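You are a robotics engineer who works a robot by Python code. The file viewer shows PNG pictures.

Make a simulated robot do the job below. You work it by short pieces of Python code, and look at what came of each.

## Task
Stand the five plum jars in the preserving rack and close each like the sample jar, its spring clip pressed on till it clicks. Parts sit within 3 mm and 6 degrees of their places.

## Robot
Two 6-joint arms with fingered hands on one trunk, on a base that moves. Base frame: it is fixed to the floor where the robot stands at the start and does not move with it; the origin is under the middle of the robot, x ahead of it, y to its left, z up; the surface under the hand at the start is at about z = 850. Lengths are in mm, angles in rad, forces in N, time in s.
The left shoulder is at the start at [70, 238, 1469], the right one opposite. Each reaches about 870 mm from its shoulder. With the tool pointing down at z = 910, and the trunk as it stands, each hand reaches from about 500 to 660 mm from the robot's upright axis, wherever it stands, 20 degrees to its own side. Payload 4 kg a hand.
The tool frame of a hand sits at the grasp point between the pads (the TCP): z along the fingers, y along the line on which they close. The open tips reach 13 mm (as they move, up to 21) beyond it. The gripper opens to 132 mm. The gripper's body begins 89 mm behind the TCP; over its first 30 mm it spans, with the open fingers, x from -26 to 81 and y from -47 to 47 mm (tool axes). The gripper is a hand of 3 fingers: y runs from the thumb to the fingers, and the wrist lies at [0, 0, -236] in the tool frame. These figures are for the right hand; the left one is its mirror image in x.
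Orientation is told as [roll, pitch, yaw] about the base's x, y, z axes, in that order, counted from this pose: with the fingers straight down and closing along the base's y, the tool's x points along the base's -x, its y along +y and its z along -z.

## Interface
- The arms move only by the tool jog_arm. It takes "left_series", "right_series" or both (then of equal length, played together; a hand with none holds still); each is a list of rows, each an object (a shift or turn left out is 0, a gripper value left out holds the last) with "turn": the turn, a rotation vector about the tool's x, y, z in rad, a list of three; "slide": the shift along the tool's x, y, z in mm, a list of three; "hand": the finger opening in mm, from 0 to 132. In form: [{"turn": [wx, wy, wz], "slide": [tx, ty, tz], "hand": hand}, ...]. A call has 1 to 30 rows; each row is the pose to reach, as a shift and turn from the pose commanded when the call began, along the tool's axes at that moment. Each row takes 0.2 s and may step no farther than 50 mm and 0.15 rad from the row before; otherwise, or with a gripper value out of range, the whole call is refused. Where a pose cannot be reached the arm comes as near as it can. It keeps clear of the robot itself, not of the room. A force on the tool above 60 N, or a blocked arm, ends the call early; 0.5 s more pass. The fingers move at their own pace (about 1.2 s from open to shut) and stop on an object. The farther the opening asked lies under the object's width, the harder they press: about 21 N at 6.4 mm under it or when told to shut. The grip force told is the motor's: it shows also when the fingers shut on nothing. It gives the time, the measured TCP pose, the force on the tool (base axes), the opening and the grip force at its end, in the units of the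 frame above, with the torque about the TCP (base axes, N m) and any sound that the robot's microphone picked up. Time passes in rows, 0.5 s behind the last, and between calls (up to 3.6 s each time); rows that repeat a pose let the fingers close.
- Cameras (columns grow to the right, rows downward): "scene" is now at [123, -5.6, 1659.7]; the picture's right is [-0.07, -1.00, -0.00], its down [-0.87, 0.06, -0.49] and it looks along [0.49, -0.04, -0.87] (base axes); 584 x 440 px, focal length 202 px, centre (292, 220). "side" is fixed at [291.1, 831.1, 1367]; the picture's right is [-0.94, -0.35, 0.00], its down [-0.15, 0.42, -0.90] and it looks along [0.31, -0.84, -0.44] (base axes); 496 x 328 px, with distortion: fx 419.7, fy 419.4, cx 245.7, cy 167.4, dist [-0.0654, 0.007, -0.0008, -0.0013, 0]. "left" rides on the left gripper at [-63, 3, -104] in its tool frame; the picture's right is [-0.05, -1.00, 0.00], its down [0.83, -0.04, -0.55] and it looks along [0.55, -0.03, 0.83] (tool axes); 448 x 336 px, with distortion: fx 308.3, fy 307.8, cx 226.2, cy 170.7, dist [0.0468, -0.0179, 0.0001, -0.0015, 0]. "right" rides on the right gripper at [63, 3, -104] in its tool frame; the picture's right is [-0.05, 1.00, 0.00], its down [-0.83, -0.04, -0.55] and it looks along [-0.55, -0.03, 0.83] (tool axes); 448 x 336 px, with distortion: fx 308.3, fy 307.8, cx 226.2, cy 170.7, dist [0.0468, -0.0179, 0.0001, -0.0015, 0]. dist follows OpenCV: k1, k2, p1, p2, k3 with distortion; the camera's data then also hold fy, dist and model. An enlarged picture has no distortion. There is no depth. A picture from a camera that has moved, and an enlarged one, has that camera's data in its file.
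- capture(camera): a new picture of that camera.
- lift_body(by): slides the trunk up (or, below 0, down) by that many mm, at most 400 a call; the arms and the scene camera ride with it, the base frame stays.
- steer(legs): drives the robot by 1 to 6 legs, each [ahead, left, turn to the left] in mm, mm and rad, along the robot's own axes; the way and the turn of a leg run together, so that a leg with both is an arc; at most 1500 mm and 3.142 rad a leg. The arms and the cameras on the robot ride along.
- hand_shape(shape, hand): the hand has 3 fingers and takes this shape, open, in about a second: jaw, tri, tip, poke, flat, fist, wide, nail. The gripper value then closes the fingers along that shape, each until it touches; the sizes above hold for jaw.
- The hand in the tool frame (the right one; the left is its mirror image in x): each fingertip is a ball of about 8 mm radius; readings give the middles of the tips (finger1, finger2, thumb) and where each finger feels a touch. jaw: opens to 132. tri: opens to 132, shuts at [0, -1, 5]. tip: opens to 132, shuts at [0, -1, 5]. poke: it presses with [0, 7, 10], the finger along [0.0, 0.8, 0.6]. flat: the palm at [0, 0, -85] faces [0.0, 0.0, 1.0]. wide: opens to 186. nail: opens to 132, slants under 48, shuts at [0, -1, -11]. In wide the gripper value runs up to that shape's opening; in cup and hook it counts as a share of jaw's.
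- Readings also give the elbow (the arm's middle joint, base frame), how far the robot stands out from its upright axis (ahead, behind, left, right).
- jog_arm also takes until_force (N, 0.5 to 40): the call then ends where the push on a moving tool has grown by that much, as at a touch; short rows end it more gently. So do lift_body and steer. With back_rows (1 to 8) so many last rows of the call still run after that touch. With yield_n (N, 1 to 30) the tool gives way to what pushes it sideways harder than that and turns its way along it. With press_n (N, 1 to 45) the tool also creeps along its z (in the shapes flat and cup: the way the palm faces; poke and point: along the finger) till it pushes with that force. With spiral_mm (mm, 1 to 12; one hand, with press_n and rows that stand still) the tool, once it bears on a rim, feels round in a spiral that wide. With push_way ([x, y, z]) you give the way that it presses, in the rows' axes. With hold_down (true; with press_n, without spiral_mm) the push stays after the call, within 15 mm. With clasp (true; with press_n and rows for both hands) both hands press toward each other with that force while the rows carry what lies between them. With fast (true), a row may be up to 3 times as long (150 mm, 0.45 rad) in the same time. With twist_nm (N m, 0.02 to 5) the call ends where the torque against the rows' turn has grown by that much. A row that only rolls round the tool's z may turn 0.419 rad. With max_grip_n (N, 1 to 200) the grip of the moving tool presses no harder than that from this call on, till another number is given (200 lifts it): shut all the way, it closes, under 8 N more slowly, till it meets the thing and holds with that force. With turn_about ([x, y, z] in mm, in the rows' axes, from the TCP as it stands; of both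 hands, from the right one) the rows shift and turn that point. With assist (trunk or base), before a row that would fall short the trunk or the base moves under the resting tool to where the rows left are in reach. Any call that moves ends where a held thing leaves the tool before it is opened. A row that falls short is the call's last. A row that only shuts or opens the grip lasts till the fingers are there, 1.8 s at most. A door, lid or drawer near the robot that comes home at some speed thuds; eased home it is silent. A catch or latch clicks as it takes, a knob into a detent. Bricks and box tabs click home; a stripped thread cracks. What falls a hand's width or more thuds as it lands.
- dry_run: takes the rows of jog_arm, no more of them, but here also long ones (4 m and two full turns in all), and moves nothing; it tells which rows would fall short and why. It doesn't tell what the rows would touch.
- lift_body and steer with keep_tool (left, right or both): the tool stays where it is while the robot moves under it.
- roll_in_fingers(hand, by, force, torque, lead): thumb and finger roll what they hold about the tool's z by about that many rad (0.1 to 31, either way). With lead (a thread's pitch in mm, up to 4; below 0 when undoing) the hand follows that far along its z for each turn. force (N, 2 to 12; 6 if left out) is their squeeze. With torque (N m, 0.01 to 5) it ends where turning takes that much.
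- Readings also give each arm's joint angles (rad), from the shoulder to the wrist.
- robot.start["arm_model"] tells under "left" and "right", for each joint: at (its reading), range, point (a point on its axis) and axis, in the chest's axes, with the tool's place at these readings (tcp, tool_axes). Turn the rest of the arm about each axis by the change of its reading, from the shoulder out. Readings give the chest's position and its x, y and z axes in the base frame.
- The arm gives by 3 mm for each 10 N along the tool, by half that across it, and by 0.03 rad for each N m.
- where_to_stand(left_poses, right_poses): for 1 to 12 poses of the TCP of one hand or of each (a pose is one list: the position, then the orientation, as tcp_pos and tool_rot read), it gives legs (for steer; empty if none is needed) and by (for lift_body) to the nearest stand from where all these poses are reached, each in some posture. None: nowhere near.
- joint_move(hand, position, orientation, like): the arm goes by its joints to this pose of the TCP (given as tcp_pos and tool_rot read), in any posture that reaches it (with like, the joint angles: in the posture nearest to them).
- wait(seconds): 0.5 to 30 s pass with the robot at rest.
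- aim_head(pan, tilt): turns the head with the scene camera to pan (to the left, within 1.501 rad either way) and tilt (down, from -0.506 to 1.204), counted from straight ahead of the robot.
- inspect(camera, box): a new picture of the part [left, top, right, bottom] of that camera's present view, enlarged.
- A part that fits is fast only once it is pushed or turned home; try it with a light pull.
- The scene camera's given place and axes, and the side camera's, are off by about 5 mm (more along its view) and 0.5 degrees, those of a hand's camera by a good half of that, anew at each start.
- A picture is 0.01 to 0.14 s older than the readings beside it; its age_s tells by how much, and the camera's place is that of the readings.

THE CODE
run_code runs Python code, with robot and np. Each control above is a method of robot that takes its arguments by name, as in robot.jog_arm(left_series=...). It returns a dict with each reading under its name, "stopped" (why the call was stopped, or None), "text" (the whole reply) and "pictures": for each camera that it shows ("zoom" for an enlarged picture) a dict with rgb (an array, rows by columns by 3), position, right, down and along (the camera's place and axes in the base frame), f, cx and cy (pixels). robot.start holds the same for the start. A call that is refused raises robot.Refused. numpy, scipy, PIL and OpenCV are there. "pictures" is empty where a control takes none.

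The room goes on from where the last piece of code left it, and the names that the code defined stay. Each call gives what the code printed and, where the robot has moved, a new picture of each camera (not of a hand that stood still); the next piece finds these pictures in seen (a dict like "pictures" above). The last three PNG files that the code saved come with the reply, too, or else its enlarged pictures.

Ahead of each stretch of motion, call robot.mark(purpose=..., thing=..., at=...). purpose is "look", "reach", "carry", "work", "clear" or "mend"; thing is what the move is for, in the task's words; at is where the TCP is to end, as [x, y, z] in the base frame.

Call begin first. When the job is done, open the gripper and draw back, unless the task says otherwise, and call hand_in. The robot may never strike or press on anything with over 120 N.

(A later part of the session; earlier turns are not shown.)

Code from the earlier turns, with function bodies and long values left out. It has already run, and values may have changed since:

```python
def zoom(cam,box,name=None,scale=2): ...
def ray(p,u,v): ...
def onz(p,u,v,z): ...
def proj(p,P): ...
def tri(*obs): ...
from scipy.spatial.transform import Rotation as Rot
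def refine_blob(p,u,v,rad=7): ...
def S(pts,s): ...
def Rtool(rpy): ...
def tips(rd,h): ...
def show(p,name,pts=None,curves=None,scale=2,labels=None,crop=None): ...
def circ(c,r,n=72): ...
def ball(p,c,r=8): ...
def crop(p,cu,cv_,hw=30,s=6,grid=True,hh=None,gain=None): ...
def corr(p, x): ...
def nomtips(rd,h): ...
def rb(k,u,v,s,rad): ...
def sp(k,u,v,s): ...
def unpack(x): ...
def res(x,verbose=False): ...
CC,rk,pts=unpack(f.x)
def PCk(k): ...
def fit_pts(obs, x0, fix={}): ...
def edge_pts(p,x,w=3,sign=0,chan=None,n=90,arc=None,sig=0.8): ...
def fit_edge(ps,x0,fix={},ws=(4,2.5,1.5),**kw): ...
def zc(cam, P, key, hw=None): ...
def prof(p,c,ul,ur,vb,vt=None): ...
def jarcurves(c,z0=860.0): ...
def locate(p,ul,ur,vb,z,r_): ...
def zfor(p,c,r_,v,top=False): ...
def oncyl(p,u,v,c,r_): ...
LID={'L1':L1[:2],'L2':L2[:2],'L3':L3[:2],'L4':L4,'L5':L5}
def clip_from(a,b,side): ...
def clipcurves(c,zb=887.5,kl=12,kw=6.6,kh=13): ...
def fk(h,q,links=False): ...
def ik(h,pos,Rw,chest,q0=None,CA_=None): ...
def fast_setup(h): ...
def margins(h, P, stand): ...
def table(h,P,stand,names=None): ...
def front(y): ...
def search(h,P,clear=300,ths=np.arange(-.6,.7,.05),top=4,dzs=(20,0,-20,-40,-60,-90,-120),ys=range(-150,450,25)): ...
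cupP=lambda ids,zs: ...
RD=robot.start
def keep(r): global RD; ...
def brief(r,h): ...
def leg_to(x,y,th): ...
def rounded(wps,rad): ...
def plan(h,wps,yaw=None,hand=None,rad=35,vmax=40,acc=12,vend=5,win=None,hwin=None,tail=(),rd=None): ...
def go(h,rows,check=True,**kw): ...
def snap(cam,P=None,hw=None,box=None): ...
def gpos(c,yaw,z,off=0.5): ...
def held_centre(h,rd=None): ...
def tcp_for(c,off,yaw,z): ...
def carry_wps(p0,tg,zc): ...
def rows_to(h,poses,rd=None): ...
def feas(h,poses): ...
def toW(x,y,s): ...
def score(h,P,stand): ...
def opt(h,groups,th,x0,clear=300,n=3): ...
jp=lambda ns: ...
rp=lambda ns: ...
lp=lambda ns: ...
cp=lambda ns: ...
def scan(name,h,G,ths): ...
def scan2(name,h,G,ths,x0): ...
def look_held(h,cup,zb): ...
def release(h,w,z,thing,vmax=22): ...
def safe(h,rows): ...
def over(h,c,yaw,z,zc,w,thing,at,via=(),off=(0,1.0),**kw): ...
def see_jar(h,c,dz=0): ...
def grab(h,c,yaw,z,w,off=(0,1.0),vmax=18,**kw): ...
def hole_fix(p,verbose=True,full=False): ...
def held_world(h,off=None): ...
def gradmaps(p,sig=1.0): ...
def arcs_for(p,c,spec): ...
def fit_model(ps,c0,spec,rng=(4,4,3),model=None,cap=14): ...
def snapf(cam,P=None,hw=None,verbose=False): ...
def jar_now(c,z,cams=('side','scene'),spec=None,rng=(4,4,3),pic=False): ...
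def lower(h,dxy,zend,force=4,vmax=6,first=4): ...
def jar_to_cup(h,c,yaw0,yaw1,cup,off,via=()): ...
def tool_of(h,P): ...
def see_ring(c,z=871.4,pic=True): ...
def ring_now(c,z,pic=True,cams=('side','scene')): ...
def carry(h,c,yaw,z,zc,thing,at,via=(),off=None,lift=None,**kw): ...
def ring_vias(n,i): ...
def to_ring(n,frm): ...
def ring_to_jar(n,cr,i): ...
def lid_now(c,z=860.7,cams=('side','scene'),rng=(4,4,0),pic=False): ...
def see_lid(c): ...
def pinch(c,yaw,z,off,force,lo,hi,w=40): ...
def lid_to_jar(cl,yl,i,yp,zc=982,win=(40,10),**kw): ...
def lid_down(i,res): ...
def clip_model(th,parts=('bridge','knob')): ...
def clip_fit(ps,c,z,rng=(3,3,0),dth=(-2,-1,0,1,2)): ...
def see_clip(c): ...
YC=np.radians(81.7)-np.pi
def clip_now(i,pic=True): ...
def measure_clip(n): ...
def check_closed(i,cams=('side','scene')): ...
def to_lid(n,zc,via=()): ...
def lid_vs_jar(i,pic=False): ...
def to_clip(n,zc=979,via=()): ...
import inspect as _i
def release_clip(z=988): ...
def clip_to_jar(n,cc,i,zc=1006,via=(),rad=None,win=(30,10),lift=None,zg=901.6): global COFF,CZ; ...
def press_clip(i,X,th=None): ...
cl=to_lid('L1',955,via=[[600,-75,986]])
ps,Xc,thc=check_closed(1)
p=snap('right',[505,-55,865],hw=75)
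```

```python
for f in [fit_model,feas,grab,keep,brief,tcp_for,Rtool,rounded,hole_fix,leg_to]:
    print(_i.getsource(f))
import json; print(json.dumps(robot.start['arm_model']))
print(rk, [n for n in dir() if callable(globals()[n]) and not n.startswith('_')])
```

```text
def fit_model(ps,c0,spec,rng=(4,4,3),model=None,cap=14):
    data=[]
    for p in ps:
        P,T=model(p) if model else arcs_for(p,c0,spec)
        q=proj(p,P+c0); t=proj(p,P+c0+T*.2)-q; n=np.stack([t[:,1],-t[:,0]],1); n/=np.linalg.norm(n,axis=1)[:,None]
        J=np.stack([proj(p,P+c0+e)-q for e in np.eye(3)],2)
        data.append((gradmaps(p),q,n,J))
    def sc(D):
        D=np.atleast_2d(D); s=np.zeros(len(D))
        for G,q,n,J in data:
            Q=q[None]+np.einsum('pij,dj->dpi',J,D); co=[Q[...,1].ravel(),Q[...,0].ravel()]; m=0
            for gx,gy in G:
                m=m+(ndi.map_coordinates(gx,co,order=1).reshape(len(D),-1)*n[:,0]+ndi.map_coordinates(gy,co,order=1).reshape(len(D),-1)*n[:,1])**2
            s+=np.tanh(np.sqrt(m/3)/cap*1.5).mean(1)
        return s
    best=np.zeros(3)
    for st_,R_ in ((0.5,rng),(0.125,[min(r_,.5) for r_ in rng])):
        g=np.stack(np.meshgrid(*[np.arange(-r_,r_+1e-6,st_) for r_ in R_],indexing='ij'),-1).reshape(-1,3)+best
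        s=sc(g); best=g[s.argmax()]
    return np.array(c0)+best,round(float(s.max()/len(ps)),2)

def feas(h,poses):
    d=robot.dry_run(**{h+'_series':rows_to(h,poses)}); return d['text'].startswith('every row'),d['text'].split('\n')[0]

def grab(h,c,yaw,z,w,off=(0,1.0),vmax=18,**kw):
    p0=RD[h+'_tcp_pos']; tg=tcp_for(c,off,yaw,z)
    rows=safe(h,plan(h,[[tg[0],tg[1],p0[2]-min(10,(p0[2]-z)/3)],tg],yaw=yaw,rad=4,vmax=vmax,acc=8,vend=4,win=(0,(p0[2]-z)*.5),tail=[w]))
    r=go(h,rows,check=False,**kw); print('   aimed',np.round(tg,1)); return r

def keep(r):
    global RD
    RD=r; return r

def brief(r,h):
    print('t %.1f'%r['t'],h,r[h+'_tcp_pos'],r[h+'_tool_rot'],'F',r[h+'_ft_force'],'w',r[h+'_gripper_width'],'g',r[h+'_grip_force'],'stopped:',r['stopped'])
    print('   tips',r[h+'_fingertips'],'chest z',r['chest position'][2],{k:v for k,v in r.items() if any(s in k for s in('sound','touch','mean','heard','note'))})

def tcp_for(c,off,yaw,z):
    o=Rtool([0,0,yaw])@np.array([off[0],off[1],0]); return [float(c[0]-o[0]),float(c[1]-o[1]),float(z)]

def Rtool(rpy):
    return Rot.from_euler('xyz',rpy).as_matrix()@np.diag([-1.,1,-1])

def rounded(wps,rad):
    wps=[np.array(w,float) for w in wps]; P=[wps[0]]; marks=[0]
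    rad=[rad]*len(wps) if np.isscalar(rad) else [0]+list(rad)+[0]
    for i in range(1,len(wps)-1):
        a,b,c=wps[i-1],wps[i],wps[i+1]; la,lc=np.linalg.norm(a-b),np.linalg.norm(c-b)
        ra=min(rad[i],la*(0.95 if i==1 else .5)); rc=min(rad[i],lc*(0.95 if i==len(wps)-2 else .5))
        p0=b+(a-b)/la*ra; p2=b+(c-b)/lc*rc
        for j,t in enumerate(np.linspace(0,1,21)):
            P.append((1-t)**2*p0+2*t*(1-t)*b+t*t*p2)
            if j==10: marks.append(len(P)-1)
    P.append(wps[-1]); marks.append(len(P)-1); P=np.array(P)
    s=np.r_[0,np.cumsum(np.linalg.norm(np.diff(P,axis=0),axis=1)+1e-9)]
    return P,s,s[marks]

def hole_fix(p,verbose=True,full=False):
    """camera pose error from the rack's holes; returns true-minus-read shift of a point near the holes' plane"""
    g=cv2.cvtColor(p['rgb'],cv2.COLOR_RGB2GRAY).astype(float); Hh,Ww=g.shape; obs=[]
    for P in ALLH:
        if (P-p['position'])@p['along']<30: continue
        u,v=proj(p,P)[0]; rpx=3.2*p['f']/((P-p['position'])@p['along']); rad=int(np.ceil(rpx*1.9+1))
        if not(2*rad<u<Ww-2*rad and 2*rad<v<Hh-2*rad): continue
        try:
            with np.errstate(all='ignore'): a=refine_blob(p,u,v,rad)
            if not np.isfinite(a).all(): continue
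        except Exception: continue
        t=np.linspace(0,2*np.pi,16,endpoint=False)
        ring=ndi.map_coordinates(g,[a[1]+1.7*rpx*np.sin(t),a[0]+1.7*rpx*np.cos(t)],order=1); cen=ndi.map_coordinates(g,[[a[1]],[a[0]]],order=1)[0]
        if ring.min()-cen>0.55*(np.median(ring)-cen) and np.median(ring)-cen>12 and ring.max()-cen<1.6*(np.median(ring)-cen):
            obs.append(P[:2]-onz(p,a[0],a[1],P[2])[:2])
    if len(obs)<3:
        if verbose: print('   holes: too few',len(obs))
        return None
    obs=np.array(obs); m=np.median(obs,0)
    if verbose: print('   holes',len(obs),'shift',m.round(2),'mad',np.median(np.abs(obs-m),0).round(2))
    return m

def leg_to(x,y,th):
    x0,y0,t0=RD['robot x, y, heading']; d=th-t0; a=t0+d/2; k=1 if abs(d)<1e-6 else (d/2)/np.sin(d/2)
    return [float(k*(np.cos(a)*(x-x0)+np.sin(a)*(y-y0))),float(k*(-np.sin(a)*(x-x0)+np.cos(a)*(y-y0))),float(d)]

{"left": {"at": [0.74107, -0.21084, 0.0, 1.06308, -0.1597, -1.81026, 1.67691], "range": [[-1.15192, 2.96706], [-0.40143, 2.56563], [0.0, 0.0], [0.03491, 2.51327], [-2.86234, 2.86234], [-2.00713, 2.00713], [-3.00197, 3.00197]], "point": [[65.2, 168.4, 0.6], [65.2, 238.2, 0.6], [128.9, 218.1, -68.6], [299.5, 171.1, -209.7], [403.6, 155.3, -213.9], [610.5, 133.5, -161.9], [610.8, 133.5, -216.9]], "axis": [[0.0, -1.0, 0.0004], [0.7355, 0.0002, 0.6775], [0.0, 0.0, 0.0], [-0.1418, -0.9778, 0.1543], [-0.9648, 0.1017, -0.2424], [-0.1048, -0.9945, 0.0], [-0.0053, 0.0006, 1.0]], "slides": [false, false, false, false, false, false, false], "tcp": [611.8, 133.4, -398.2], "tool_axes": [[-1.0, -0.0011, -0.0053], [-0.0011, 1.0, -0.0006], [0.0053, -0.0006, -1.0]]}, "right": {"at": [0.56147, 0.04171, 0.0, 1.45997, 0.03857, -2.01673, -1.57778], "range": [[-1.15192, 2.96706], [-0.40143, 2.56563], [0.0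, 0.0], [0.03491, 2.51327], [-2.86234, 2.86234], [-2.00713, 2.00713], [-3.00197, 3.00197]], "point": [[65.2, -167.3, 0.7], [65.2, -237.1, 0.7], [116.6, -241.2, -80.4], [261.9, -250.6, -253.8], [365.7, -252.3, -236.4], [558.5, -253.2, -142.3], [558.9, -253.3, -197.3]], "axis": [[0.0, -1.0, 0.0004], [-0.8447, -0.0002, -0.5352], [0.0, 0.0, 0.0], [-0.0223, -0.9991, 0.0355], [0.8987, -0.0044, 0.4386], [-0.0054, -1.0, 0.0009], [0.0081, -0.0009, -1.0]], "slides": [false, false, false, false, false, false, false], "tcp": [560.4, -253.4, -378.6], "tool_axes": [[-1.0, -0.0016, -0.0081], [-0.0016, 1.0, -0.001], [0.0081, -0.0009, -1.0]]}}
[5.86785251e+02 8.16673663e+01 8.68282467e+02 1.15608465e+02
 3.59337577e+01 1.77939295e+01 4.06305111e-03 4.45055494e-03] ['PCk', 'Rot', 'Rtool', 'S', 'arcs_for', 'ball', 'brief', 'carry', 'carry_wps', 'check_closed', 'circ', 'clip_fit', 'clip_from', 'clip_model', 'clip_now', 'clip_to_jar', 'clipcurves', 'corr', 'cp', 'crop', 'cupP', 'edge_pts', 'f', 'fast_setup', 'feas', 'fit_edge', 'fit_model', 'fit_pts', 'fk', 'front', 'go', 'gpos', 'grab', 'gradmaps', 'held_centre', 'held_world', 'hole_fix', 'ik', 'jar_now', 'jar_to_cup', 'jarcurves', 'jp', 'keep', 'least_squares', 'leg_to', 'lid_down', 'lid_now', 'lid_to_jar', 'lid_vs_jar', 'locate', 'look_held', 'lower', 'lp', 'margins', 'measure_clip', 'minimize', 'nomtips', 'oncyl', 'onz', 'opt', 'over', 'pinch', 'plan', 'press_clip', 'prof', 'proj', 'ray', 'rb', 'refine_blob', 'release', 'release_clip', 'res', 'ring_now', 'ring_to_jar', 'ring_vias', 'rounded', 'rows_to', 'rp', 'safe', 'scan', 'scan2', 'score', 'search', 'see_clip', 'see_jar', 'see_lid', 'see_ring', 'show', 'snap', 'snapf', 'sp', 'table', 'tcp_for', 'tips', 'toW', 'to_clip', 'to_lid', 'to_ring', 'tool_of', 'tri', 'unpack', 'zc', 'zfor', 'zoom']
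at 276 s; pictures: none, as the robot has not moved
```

```python
ps=[snapf('scene',[505,-55,865]),snap('side',[505,-55,865]),snapf('right',[505,-55,865],hw=75,verbose=True)]
c0=onz(ps[0],642/2.2,447/2.2,872); print(c0)
USPEC=[(11.3,29.0,'all'),(11.3,22.8,'all')]
def umodel(p):
    t=np.linspace(0,2*np.pi,72,endpoint=False); P=[];T=[]
    for d,r_ in((11.3,29.0),(11.3,22.8)):
        P.append(np.stack([r_*np.cos(t),r_*np.sin(t),d+0*t],1)); T.append(np.stack([-np.sin(t),np.cos(t),0*t],1))
    return np.vstack(P),np.vstack(T)
for sel in ([0],[1],[2],[0,1,2]):
    U,s=fit_model([ps[k] for k in sel],np.r_[c0[:2],860.7],None,(5,5,0 if len(sel)==1 else 3),model=umodel,cap=8); print(sel,U.round(1),s)
cur=[circ(U+[0,0,11.3],29),circ(U+[0,0,11.3],22.8),circ(U+[0,0,1.3],29)]
for p,n in zip(ps,'abc'): show(p,n+'.png',curves=cur,scale=2.3)
print('slat end',onz(ps[0],708/2.2,524/2.2,869).round(1),onz(ps[0],672/2.2,718/2.2,869).round(1))
```

```text
   holes: too few 2
[514.28691627 -52.85360985 872.        ]
[0] [516.8 -54.  860.7] 0.84
[1] [517.  -55.9 860.7] 0.59
[2] [514.8 -56.4 860.7] 0.53
[0, 1, 2] [516.3 -53.5 862.1] 0.59
slat end [493.5 -74.3 869. ] [430.9 -64.4 869. ]
at 276 s; pictures: a.png, b.png, c.png
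```

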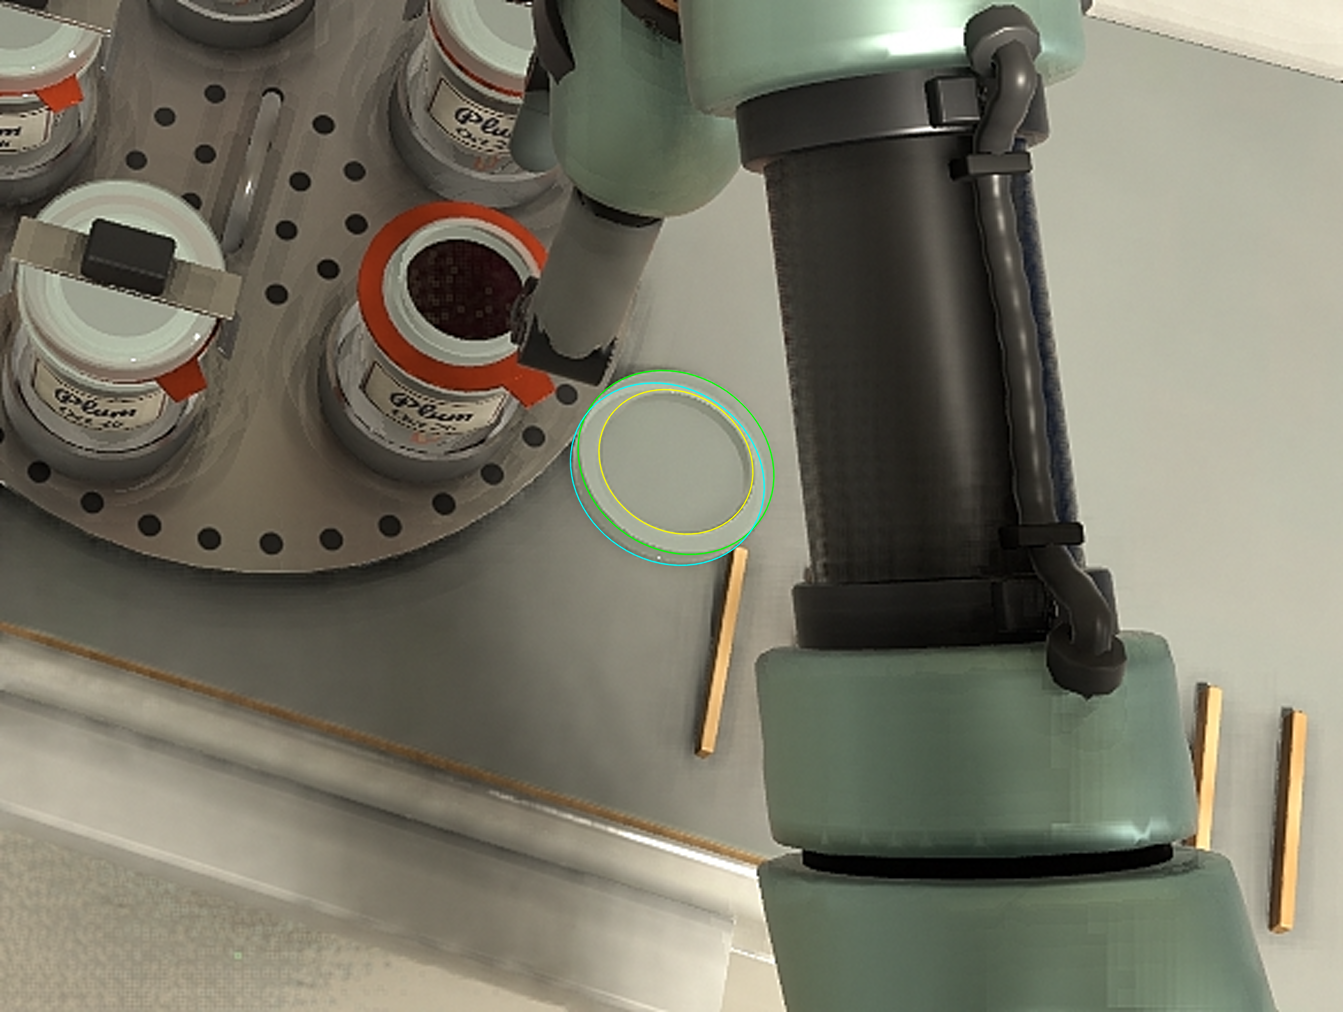

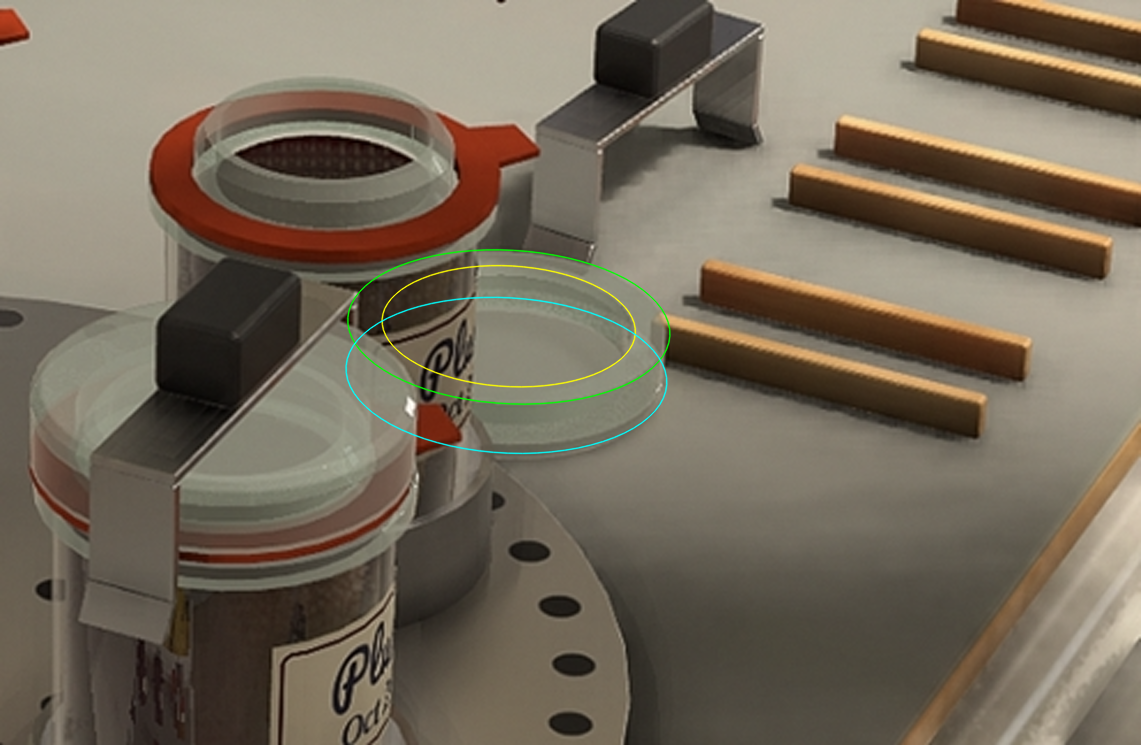

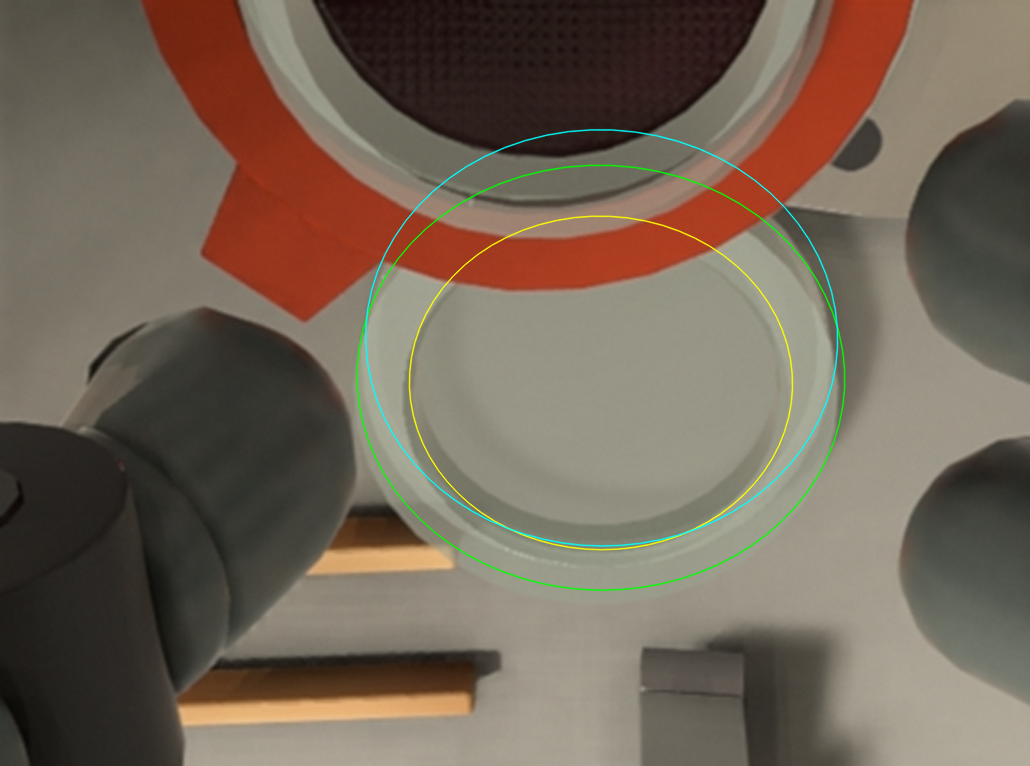

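```python
UL=np.array([516.5,-54.5])
chest=np.array(RD['chest position']); A=np.array(RD['chest axes']).T
print(chest,A.round(3), RD['robot x, y, heading'], RD['trunk travel left (down, up)'])
for h in('left','right'):
    q=np.array(RD[h+'_joint angles']); p,R=fk(h,q); print(h,(A@p+chest).round(1),RD[h+'_tcp_pos'],q)
for yaw in(-30,-15,0,15,45,60):
    for z in(954,990):
        q,e,m=ik('left',[529,23,z],Rtool([0,0,np.radians(yaw)]),chest,q0=RD['left_joint angles'],CA_=A); print(yaw,z,q.round(2),round(e,1),round(m,2))
print(feas('left',[[400,300,1050,0.2],[529,23,1050,0.0],[529,23,954,0.0]]))
print(robot.where_to_stand(left_poses=[[529,23,954,0,0,0],[529,23,1000,0,0,0]],right_poses=[[516,-54,874,0,0,-2.0],[512,-135,900,0,0,-1.83],[529,23,1005,0,0,-1.71]]))
```

```text
[  70.5  120.3 1466.9] [[ 0.971 -0.239  0.001]
 [ 0.239  0.971 -0.   ]
 [-0.001  0.     1.   ]] [71.8, 122.8, 0.244] [-914.0, 26.0]
left [247.8 447.1 944.9] [251.4, 446.4, 944.9] [-0.527  0.234  0.     2.197  0.204 -1.656  1.707]
right [528.    3.1 982.7] [531.6, 3.9, 982.5] [ 0.033 -0.056  0.     1.854 -0.061 -1.885  0.367]
-30 954 [ 0.91 -0.4   0.    0.03  0.36 -1.13  0.96] 153.6 0.0
-30 990 [ 0.97 -0.4   0.    0.03  0.39 -1.23  1.  ] 162.0 0.0
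-15 954 [ 0.91 -0.4   0.    0.03  0.36 -1.13  1.22] 153.6 0.0
-15 990 [ 0.97 -0.4   0.    0.03  0.39 -1.23  1.26] 162.0 0.0
0 954 [ 0.91 -0.4   0.    0.03  0.36 -1.13  1.49] 153.6 0.0
0 990 [ 0.97 -0.4   0.    0.03  0.39 -1.23  1.52] 162.0 0.0
15 954 [ 0.91 -0.4   0.    0.03  0.36 -1.13  1.75] 153.7 0.0
15 990 [ 0.97 -0.4   0.    0.03  0.39 -1.23  1.78] 162.0 0.0
45 954 [ 0.91 -0.4   0.    0.03  0.36 -1.13  2.27] 153.7 0.0
45 990 [ 0.97 -0.4   0.    0.03  0.39 -1.23  2.31] 162.0 0.0
60 954 [ 0.91 -0.4   0.    0.03  0.36 -1.13  2.53] 153.7 0.0
60 990 [ 0.97 -0.4   0.    0.03  0.39 -1.23  2.57] 162.0 0.0
(False, "left hand would fall short: row 1, 2, 3 (row 1: the arm would meet the robot's body; short by 153.0 mm and 0.017 rad; no clear posture reaches the last pose from here; it does with the base 0.0 mm ahead and -450.0 to the left; with assist the robot looks for a place from which the rows are in reach)")
{'stopped': None, 'text': 'legs: None\nby: None', 'legs': None, 'by': None, 'pictures': {}}
at 276 s; pictures: scene, side
```

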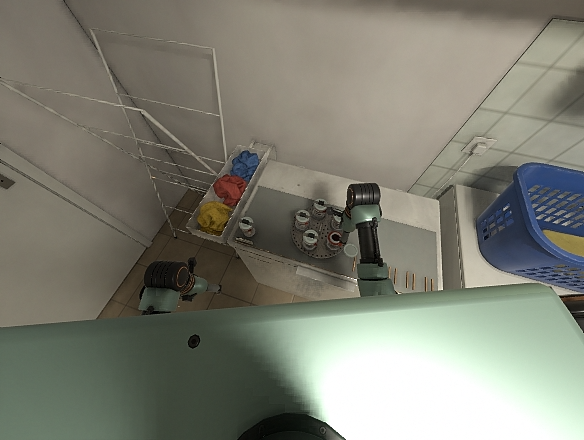

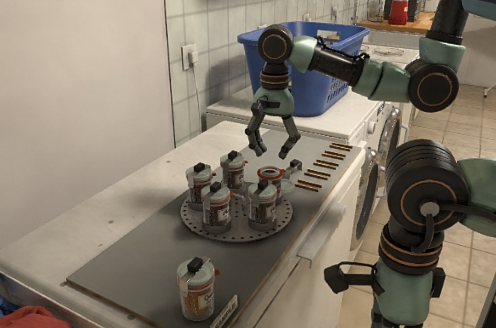

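```python
def Rz(a): return Rot.from_euler('z',a).as_matrix()
def W_(P,stand=None):
    x,y,t=stand or RD['robot x, y, heading']; return Rz(t)@np.array(P,float)+[x,y,0]
def row_to(h,p,R,rd=None,**kw):
    rd=rd or RD; p0=np.array(rd[h+'_tcp_pos'],float); R0=Rtool(rd[h+'_tool_rot'])
    return dict(slide=(R0.T@(np.array(p)-p0)).tolist(),turn=Rot.from_matrix(R0.T@R).as_rotvec().tolist(),**kw)
hd=RD['robot x, y, heading'][2]
RR=Rz(hd)@np.array([[0,0,1.],[1,0,0],[0,1,0]]).T      # right: x up, y ahead, z to the left
RL=Rz(hd)@np.array([[-1,0,0.],[0,0,-1],[0,-1,0]]).T   # left: y down, z to the right
print(np.linalg.det(RR),np.linalg.det(RL))
for ah,lf,z in[(500,20,1070),(520,0,1070),(470,20,1070),(500,20,1110)]:
    M=W_([ah,lf,z]); ML=M+RR[:,2]*13.6
    for h,p,R in(('right',M,RR),('left',ML,RL)):
        q=np.array(RD[h+'_joint angles']); p0=np.array(RD[h+'_tcp_pos']); R0=Rtool(RD[h+'_tool_rot']); rv=Rot.from_matrix(R0.T@R).as_rotvec(); mm=9
        for t in np.linspace(0,1,9)[1:]:
            q,e,m=ik(h,p0+(p-p0)*t,R0@Rot.from_rotvec(rv*t).as_matrix(),chest,q0=q,CA_=A); mm=min(mm,m)
        print(ah,lf,z,h,M.round(),q.round(2),round(e,1),round(mm,2))
    d=robot.dry_run(right_series=[row_to('right',M,RR,hand=52)],left_series=[row_to('left',ML,RL,hand=52)]); print('   ',d['text'][:400])
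S2=(15,-200,-0.145); ch2=np.r_[S2[:2],chest[2]]
for P,yw in(([529,23,950],YC),([529,23,1007],YC),([512,-135,901],np.radians(-105)),([512,-135,1000],np.radians(-105))):
    q,e,m=ik('left',P,Rtool([0,0,yw]),ch2,q0=[.4,0,0,1.4,0,-1.7,.3],CA_=Rz(S2[2])); print(P,q.round(2),round(e,1),round(m,2))
```

```text
1.0000000000000002 1.0000000000000002
500 20 1070 right [ 552.  263. 1070.] [ 0.35 -0.05  0.    0.96  1.53 -1.55 -0.25] 0.0 0.14
500 20 1070 left [ 552.  263. 1070.] [ 0.35  0.07  0.    0.97  1.63 -1.61  1.32] 0.0 0.32
    every row is in reach
left fingertips at the last pose, as now bent (base frame): [[561.0, 275.0, 1026.0], [538.0, 270.0, 1026.0], [549.0, 274.0, 1115.0]]
right fingertips at the last pose, as now bent (base frame): [[575.0, 273.0, 1082.0], [575.0, 273.0, 1058.0], [529.0, 261.0, 1070.0]]
520 0 1070 right [ 576.  248. 1070.] [ 0.44 -0.01  0.    0.83  1.56 -1.57 -0.3 ] 0.0 0.14
520 0 1070 left [ 576.  248. 1070.] [ 0.43  0.03  0.    0.84  1.59 -1.59  1.28] 0.0 0.31
    every row is in reach
left fingertips at the last pose, as now bent (base frame): [[586.0, 260.0, 1026.0], [562.0, 255.0, 1026.0], [573.0, 259.0, 1115.0]]
right fingertips at the last pose, as now bent (base frame): [[599.0, 258.0, 1082.0], [599.0, 258.0, 1058.0], [553.0, 246.0, 1070.0]]
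470 20 1070 right [ 523.  256. 1070.] [ 0.24 -0.05  0.    1.13  1.52 -1.55 -0.2 ] 0.0 0.14
470 20 1070 left [ 523.  256. 1070.] [ 0.23  0.07  0.    1.13  1.64 -1.6   1.37] 0.0 0.33
    every row is in reach
left fingertips at the last pose, as now bent (base frame): [[532.0, 267.0, 1026.0], [509.0, 262.0, 1026.0], [520.0, 266.0, 1115.0]]
right fingertips at the last pose, as now bent (base frame): [[545.0, 266.0, 1082.0], [545.0, 266.0, 1058.0], [500.0, 253.0, 1070.0]]
500 20 1110 right [ 552.  263. 1110.] [ 0.31 -0.05  0.    1.16  1.52 -1.55 -0.1 ] 0.0 0.12
500 20 1110 left [ 552.  263. 1110.] [ 0.31  0.07  0.    1.16  1.64 -1.6   1.47] 0.0 0.31
    every row is in reach
left fingertips at the last pose, as now bent (base frame): [[561.0, 275.0, 1066.0], [538.0, 270.0, 1066.0], [549.0, 274.0, 1155.0]]
right fingertips at the last pose, as now bent (base frame): [[575.0, 273.0, 1122.0], [575.0, 273.0, 1098.0], [529.0, 261.0, 1110.0]]
[529, 23, 950] [ 0.21  0.16  0.    1.52  0.15 -1.73 -0.01] 0.0 0.27
[529, 23, 1007] [ 0.23  0.18  0.    1.67  0.18 -1.9   0.02] 0.0 0.1
[512, -135, 901] [ 0.24 -0.24  0.    1.3  -0.23 -1.55 -0.05] 0.0 0.16
[512, -135, 1000] [ 0.25 -0.3   0.    1.59 -0.3  -1.84 -0.12] 0.0 0.1
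at 276 s; pictures: scene, side
```

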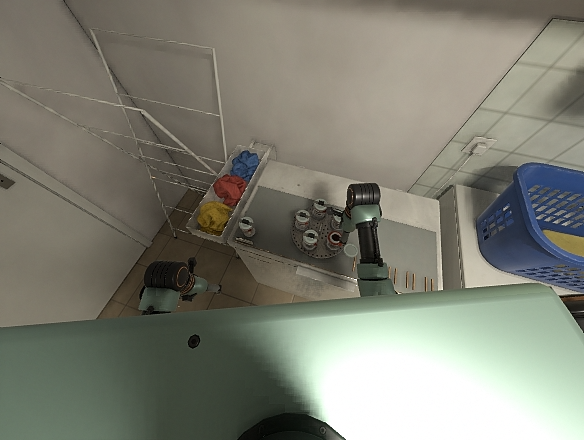

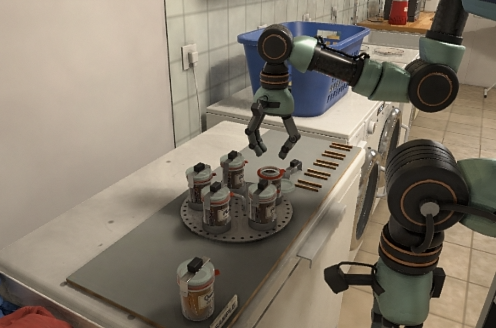

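```python
YU=np.radians(-114); h='right'
tg=tcp_for(UL,(0,1.2),YU,893); p0=RD['right_tcp_pos']
rows=safe(h,plan(h,[[tg[0],tg[1],p0[2]-6],tg],yaw=YU,hand=68,rad=22,vmax=26,acc=10,win=(0,65)))
print(plan.W.round())
robot.mark(purpose='mend',thing='lid',at=tcp_for(UL,(0,1.2),YU,874))
r=go(h,rows,check=False)
p=snap('right'); U,s=fit_model([p],np.r_[UL,860.7],None,(5,5,0),model=umodel,cap=8); print(U.round(1),s,tool_of(h,U).round(1))
show(p,'b.png',curves=[circ(U+[0,0,11.3],29),circ(U+[0,0,11.3],22.8),circ(U+[0,0,1.3],29)],scale=2.4)
p=snap('side',[*UL,890],hw=42); show(p,'a.png',scale=2.4)
```

```text
[[529.  -5. 982.]
 [524. -24. 980.]
 [517. -47. 973.]
 [515. -54. 949.]
 [515. -54. 927.]
 [515. -54. 910.]
 [515. -54. 898.]
 [515. -54. 893.]]
t 277.6 right [515.1, -53.3, 892.4] [-0.003, -0.004, -1.991] F [0.3, -0.3, -0.5] w 67.0 g 0.0 stopped: None
   tips [[12.6, 41.8, 4.8], [-12.3, 42.3, 4.7], [0.4, -42.4, 3.8]] chest z 1468.9 {}
[514.6 -55.4 860.7] 0.74 [-2.   0.5 31.7]
at 278 s; pictures: scene, right, side, b.png, a.png
```

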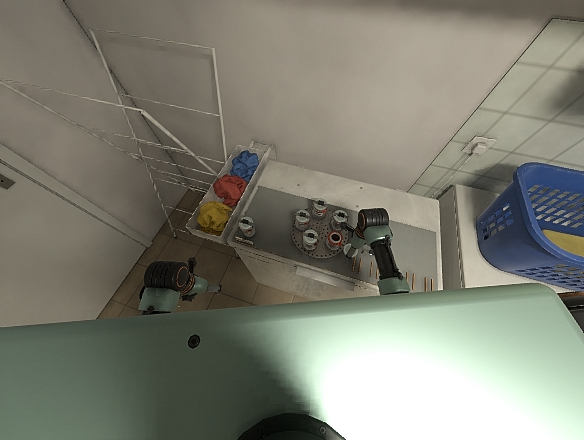

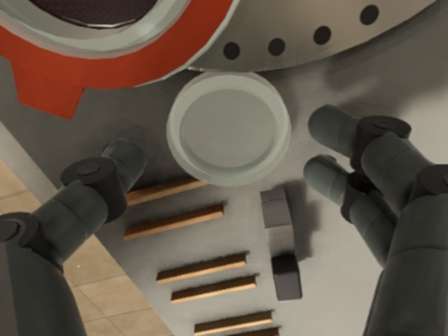

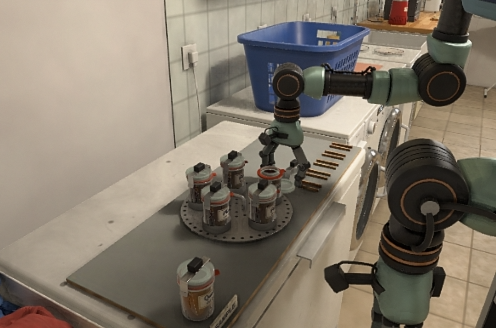

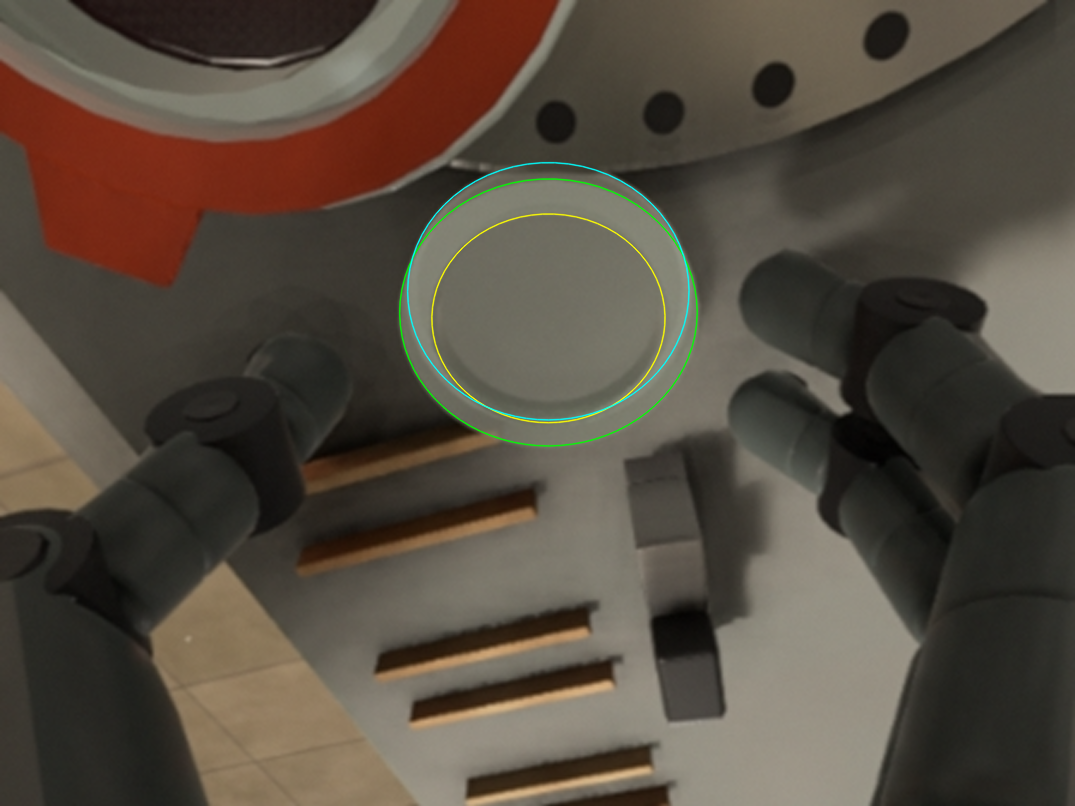

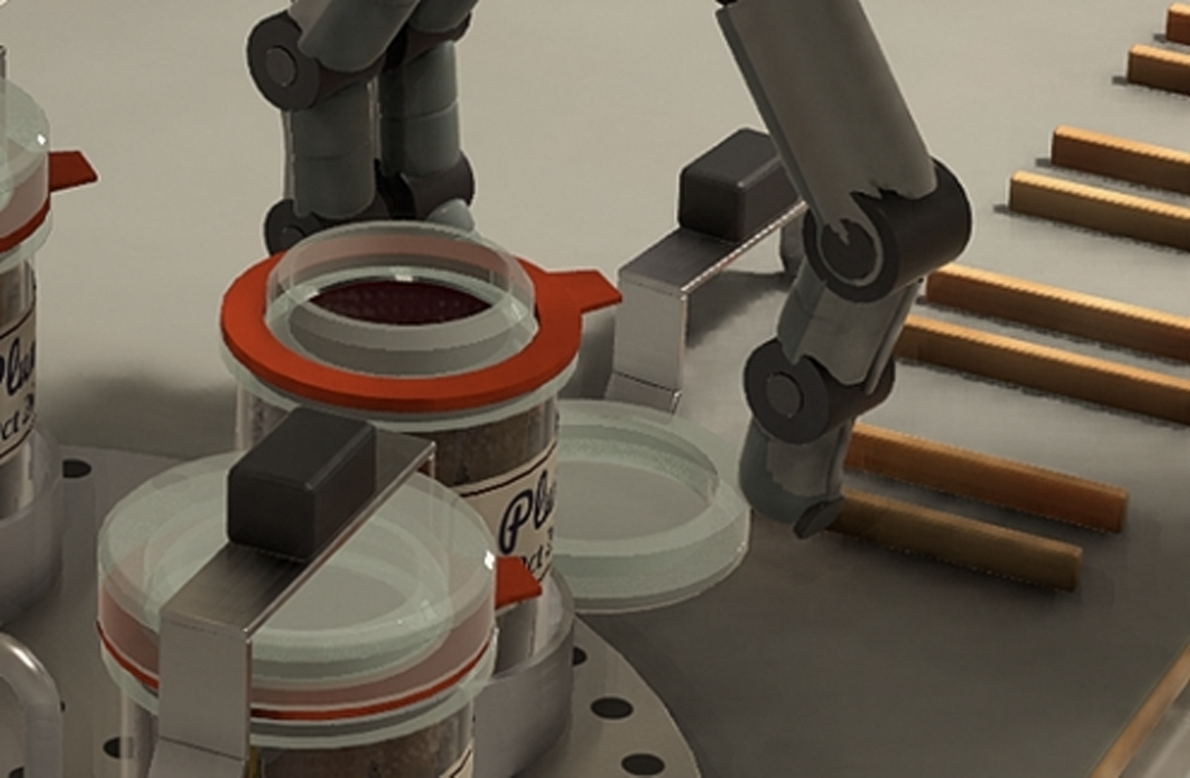

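```python
h='right'
rows=[{'slide':[0.0,1.0,d]} for d in (4,9,13,16,18,19.3,20.3)]
r=go(h,rows,check=False,until_force=2.0)
p=snap('side',[*UL,880],hw=42); show(p,'a.png',scale=2.4)
assert RD['right_tcp_pos'][2]<877
fz=RD['right_ft_force'][2]; u=max(0,(fz-0.8)*0.45)
r=go(h,[{'slide':[0,0,-u],'hand':66.0},{'slide':[0,0,-u],'hand':40.0},{'slide':[0,0,-u],'hand':40.0}],check=False,max_grip_n=10)
p=snap('side',[*UL,880],hw=42); show(p,'b.png',scale=2.4)
p=snap('right'); show(p,'c.png',scale=2.4)
```

```text
t 279.5 right [517.2, -54.9, 876.1] [-0.003, -0.004, -1.991] F [-0.9, -0.8, 0.3] w 67.0 g 0.1 stopped: stopped in row 7 (right hand): the force on the tool changed by as much as was asked; the commanded pose now lies on the row's line, as far along as the tool got
   tips [[12.6, 41.8, 4.8], [-12.3, 42.3, 4.7], [0.4, -42.4, 3.8]] chest z 1468.8 {}
t 281.2 right [515.6, -54.6, 874.2] [0.0, -0.001, -1.99] F [0.9, -0.8, 1.9] w 50.3 g 10.0 stopped: None
   tips [[12.2, 34.3, 5.1], [-11.6, 32.8, 5.4], [0.1, -34.5, 3.7]] chest z 1468.9 {'left_mean force': [0.08, 0.12, 0.0], 'right_mean force': [0.04, -0.16, 0.5], 'right_touch': [[10.4, 28.5, 6.7], [-9.9, 27.8, 5.0], [0.5, -26.9, 4.4]]}
at 281 s; pictures: scene, right, side, a.png, b.png, c.png
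```

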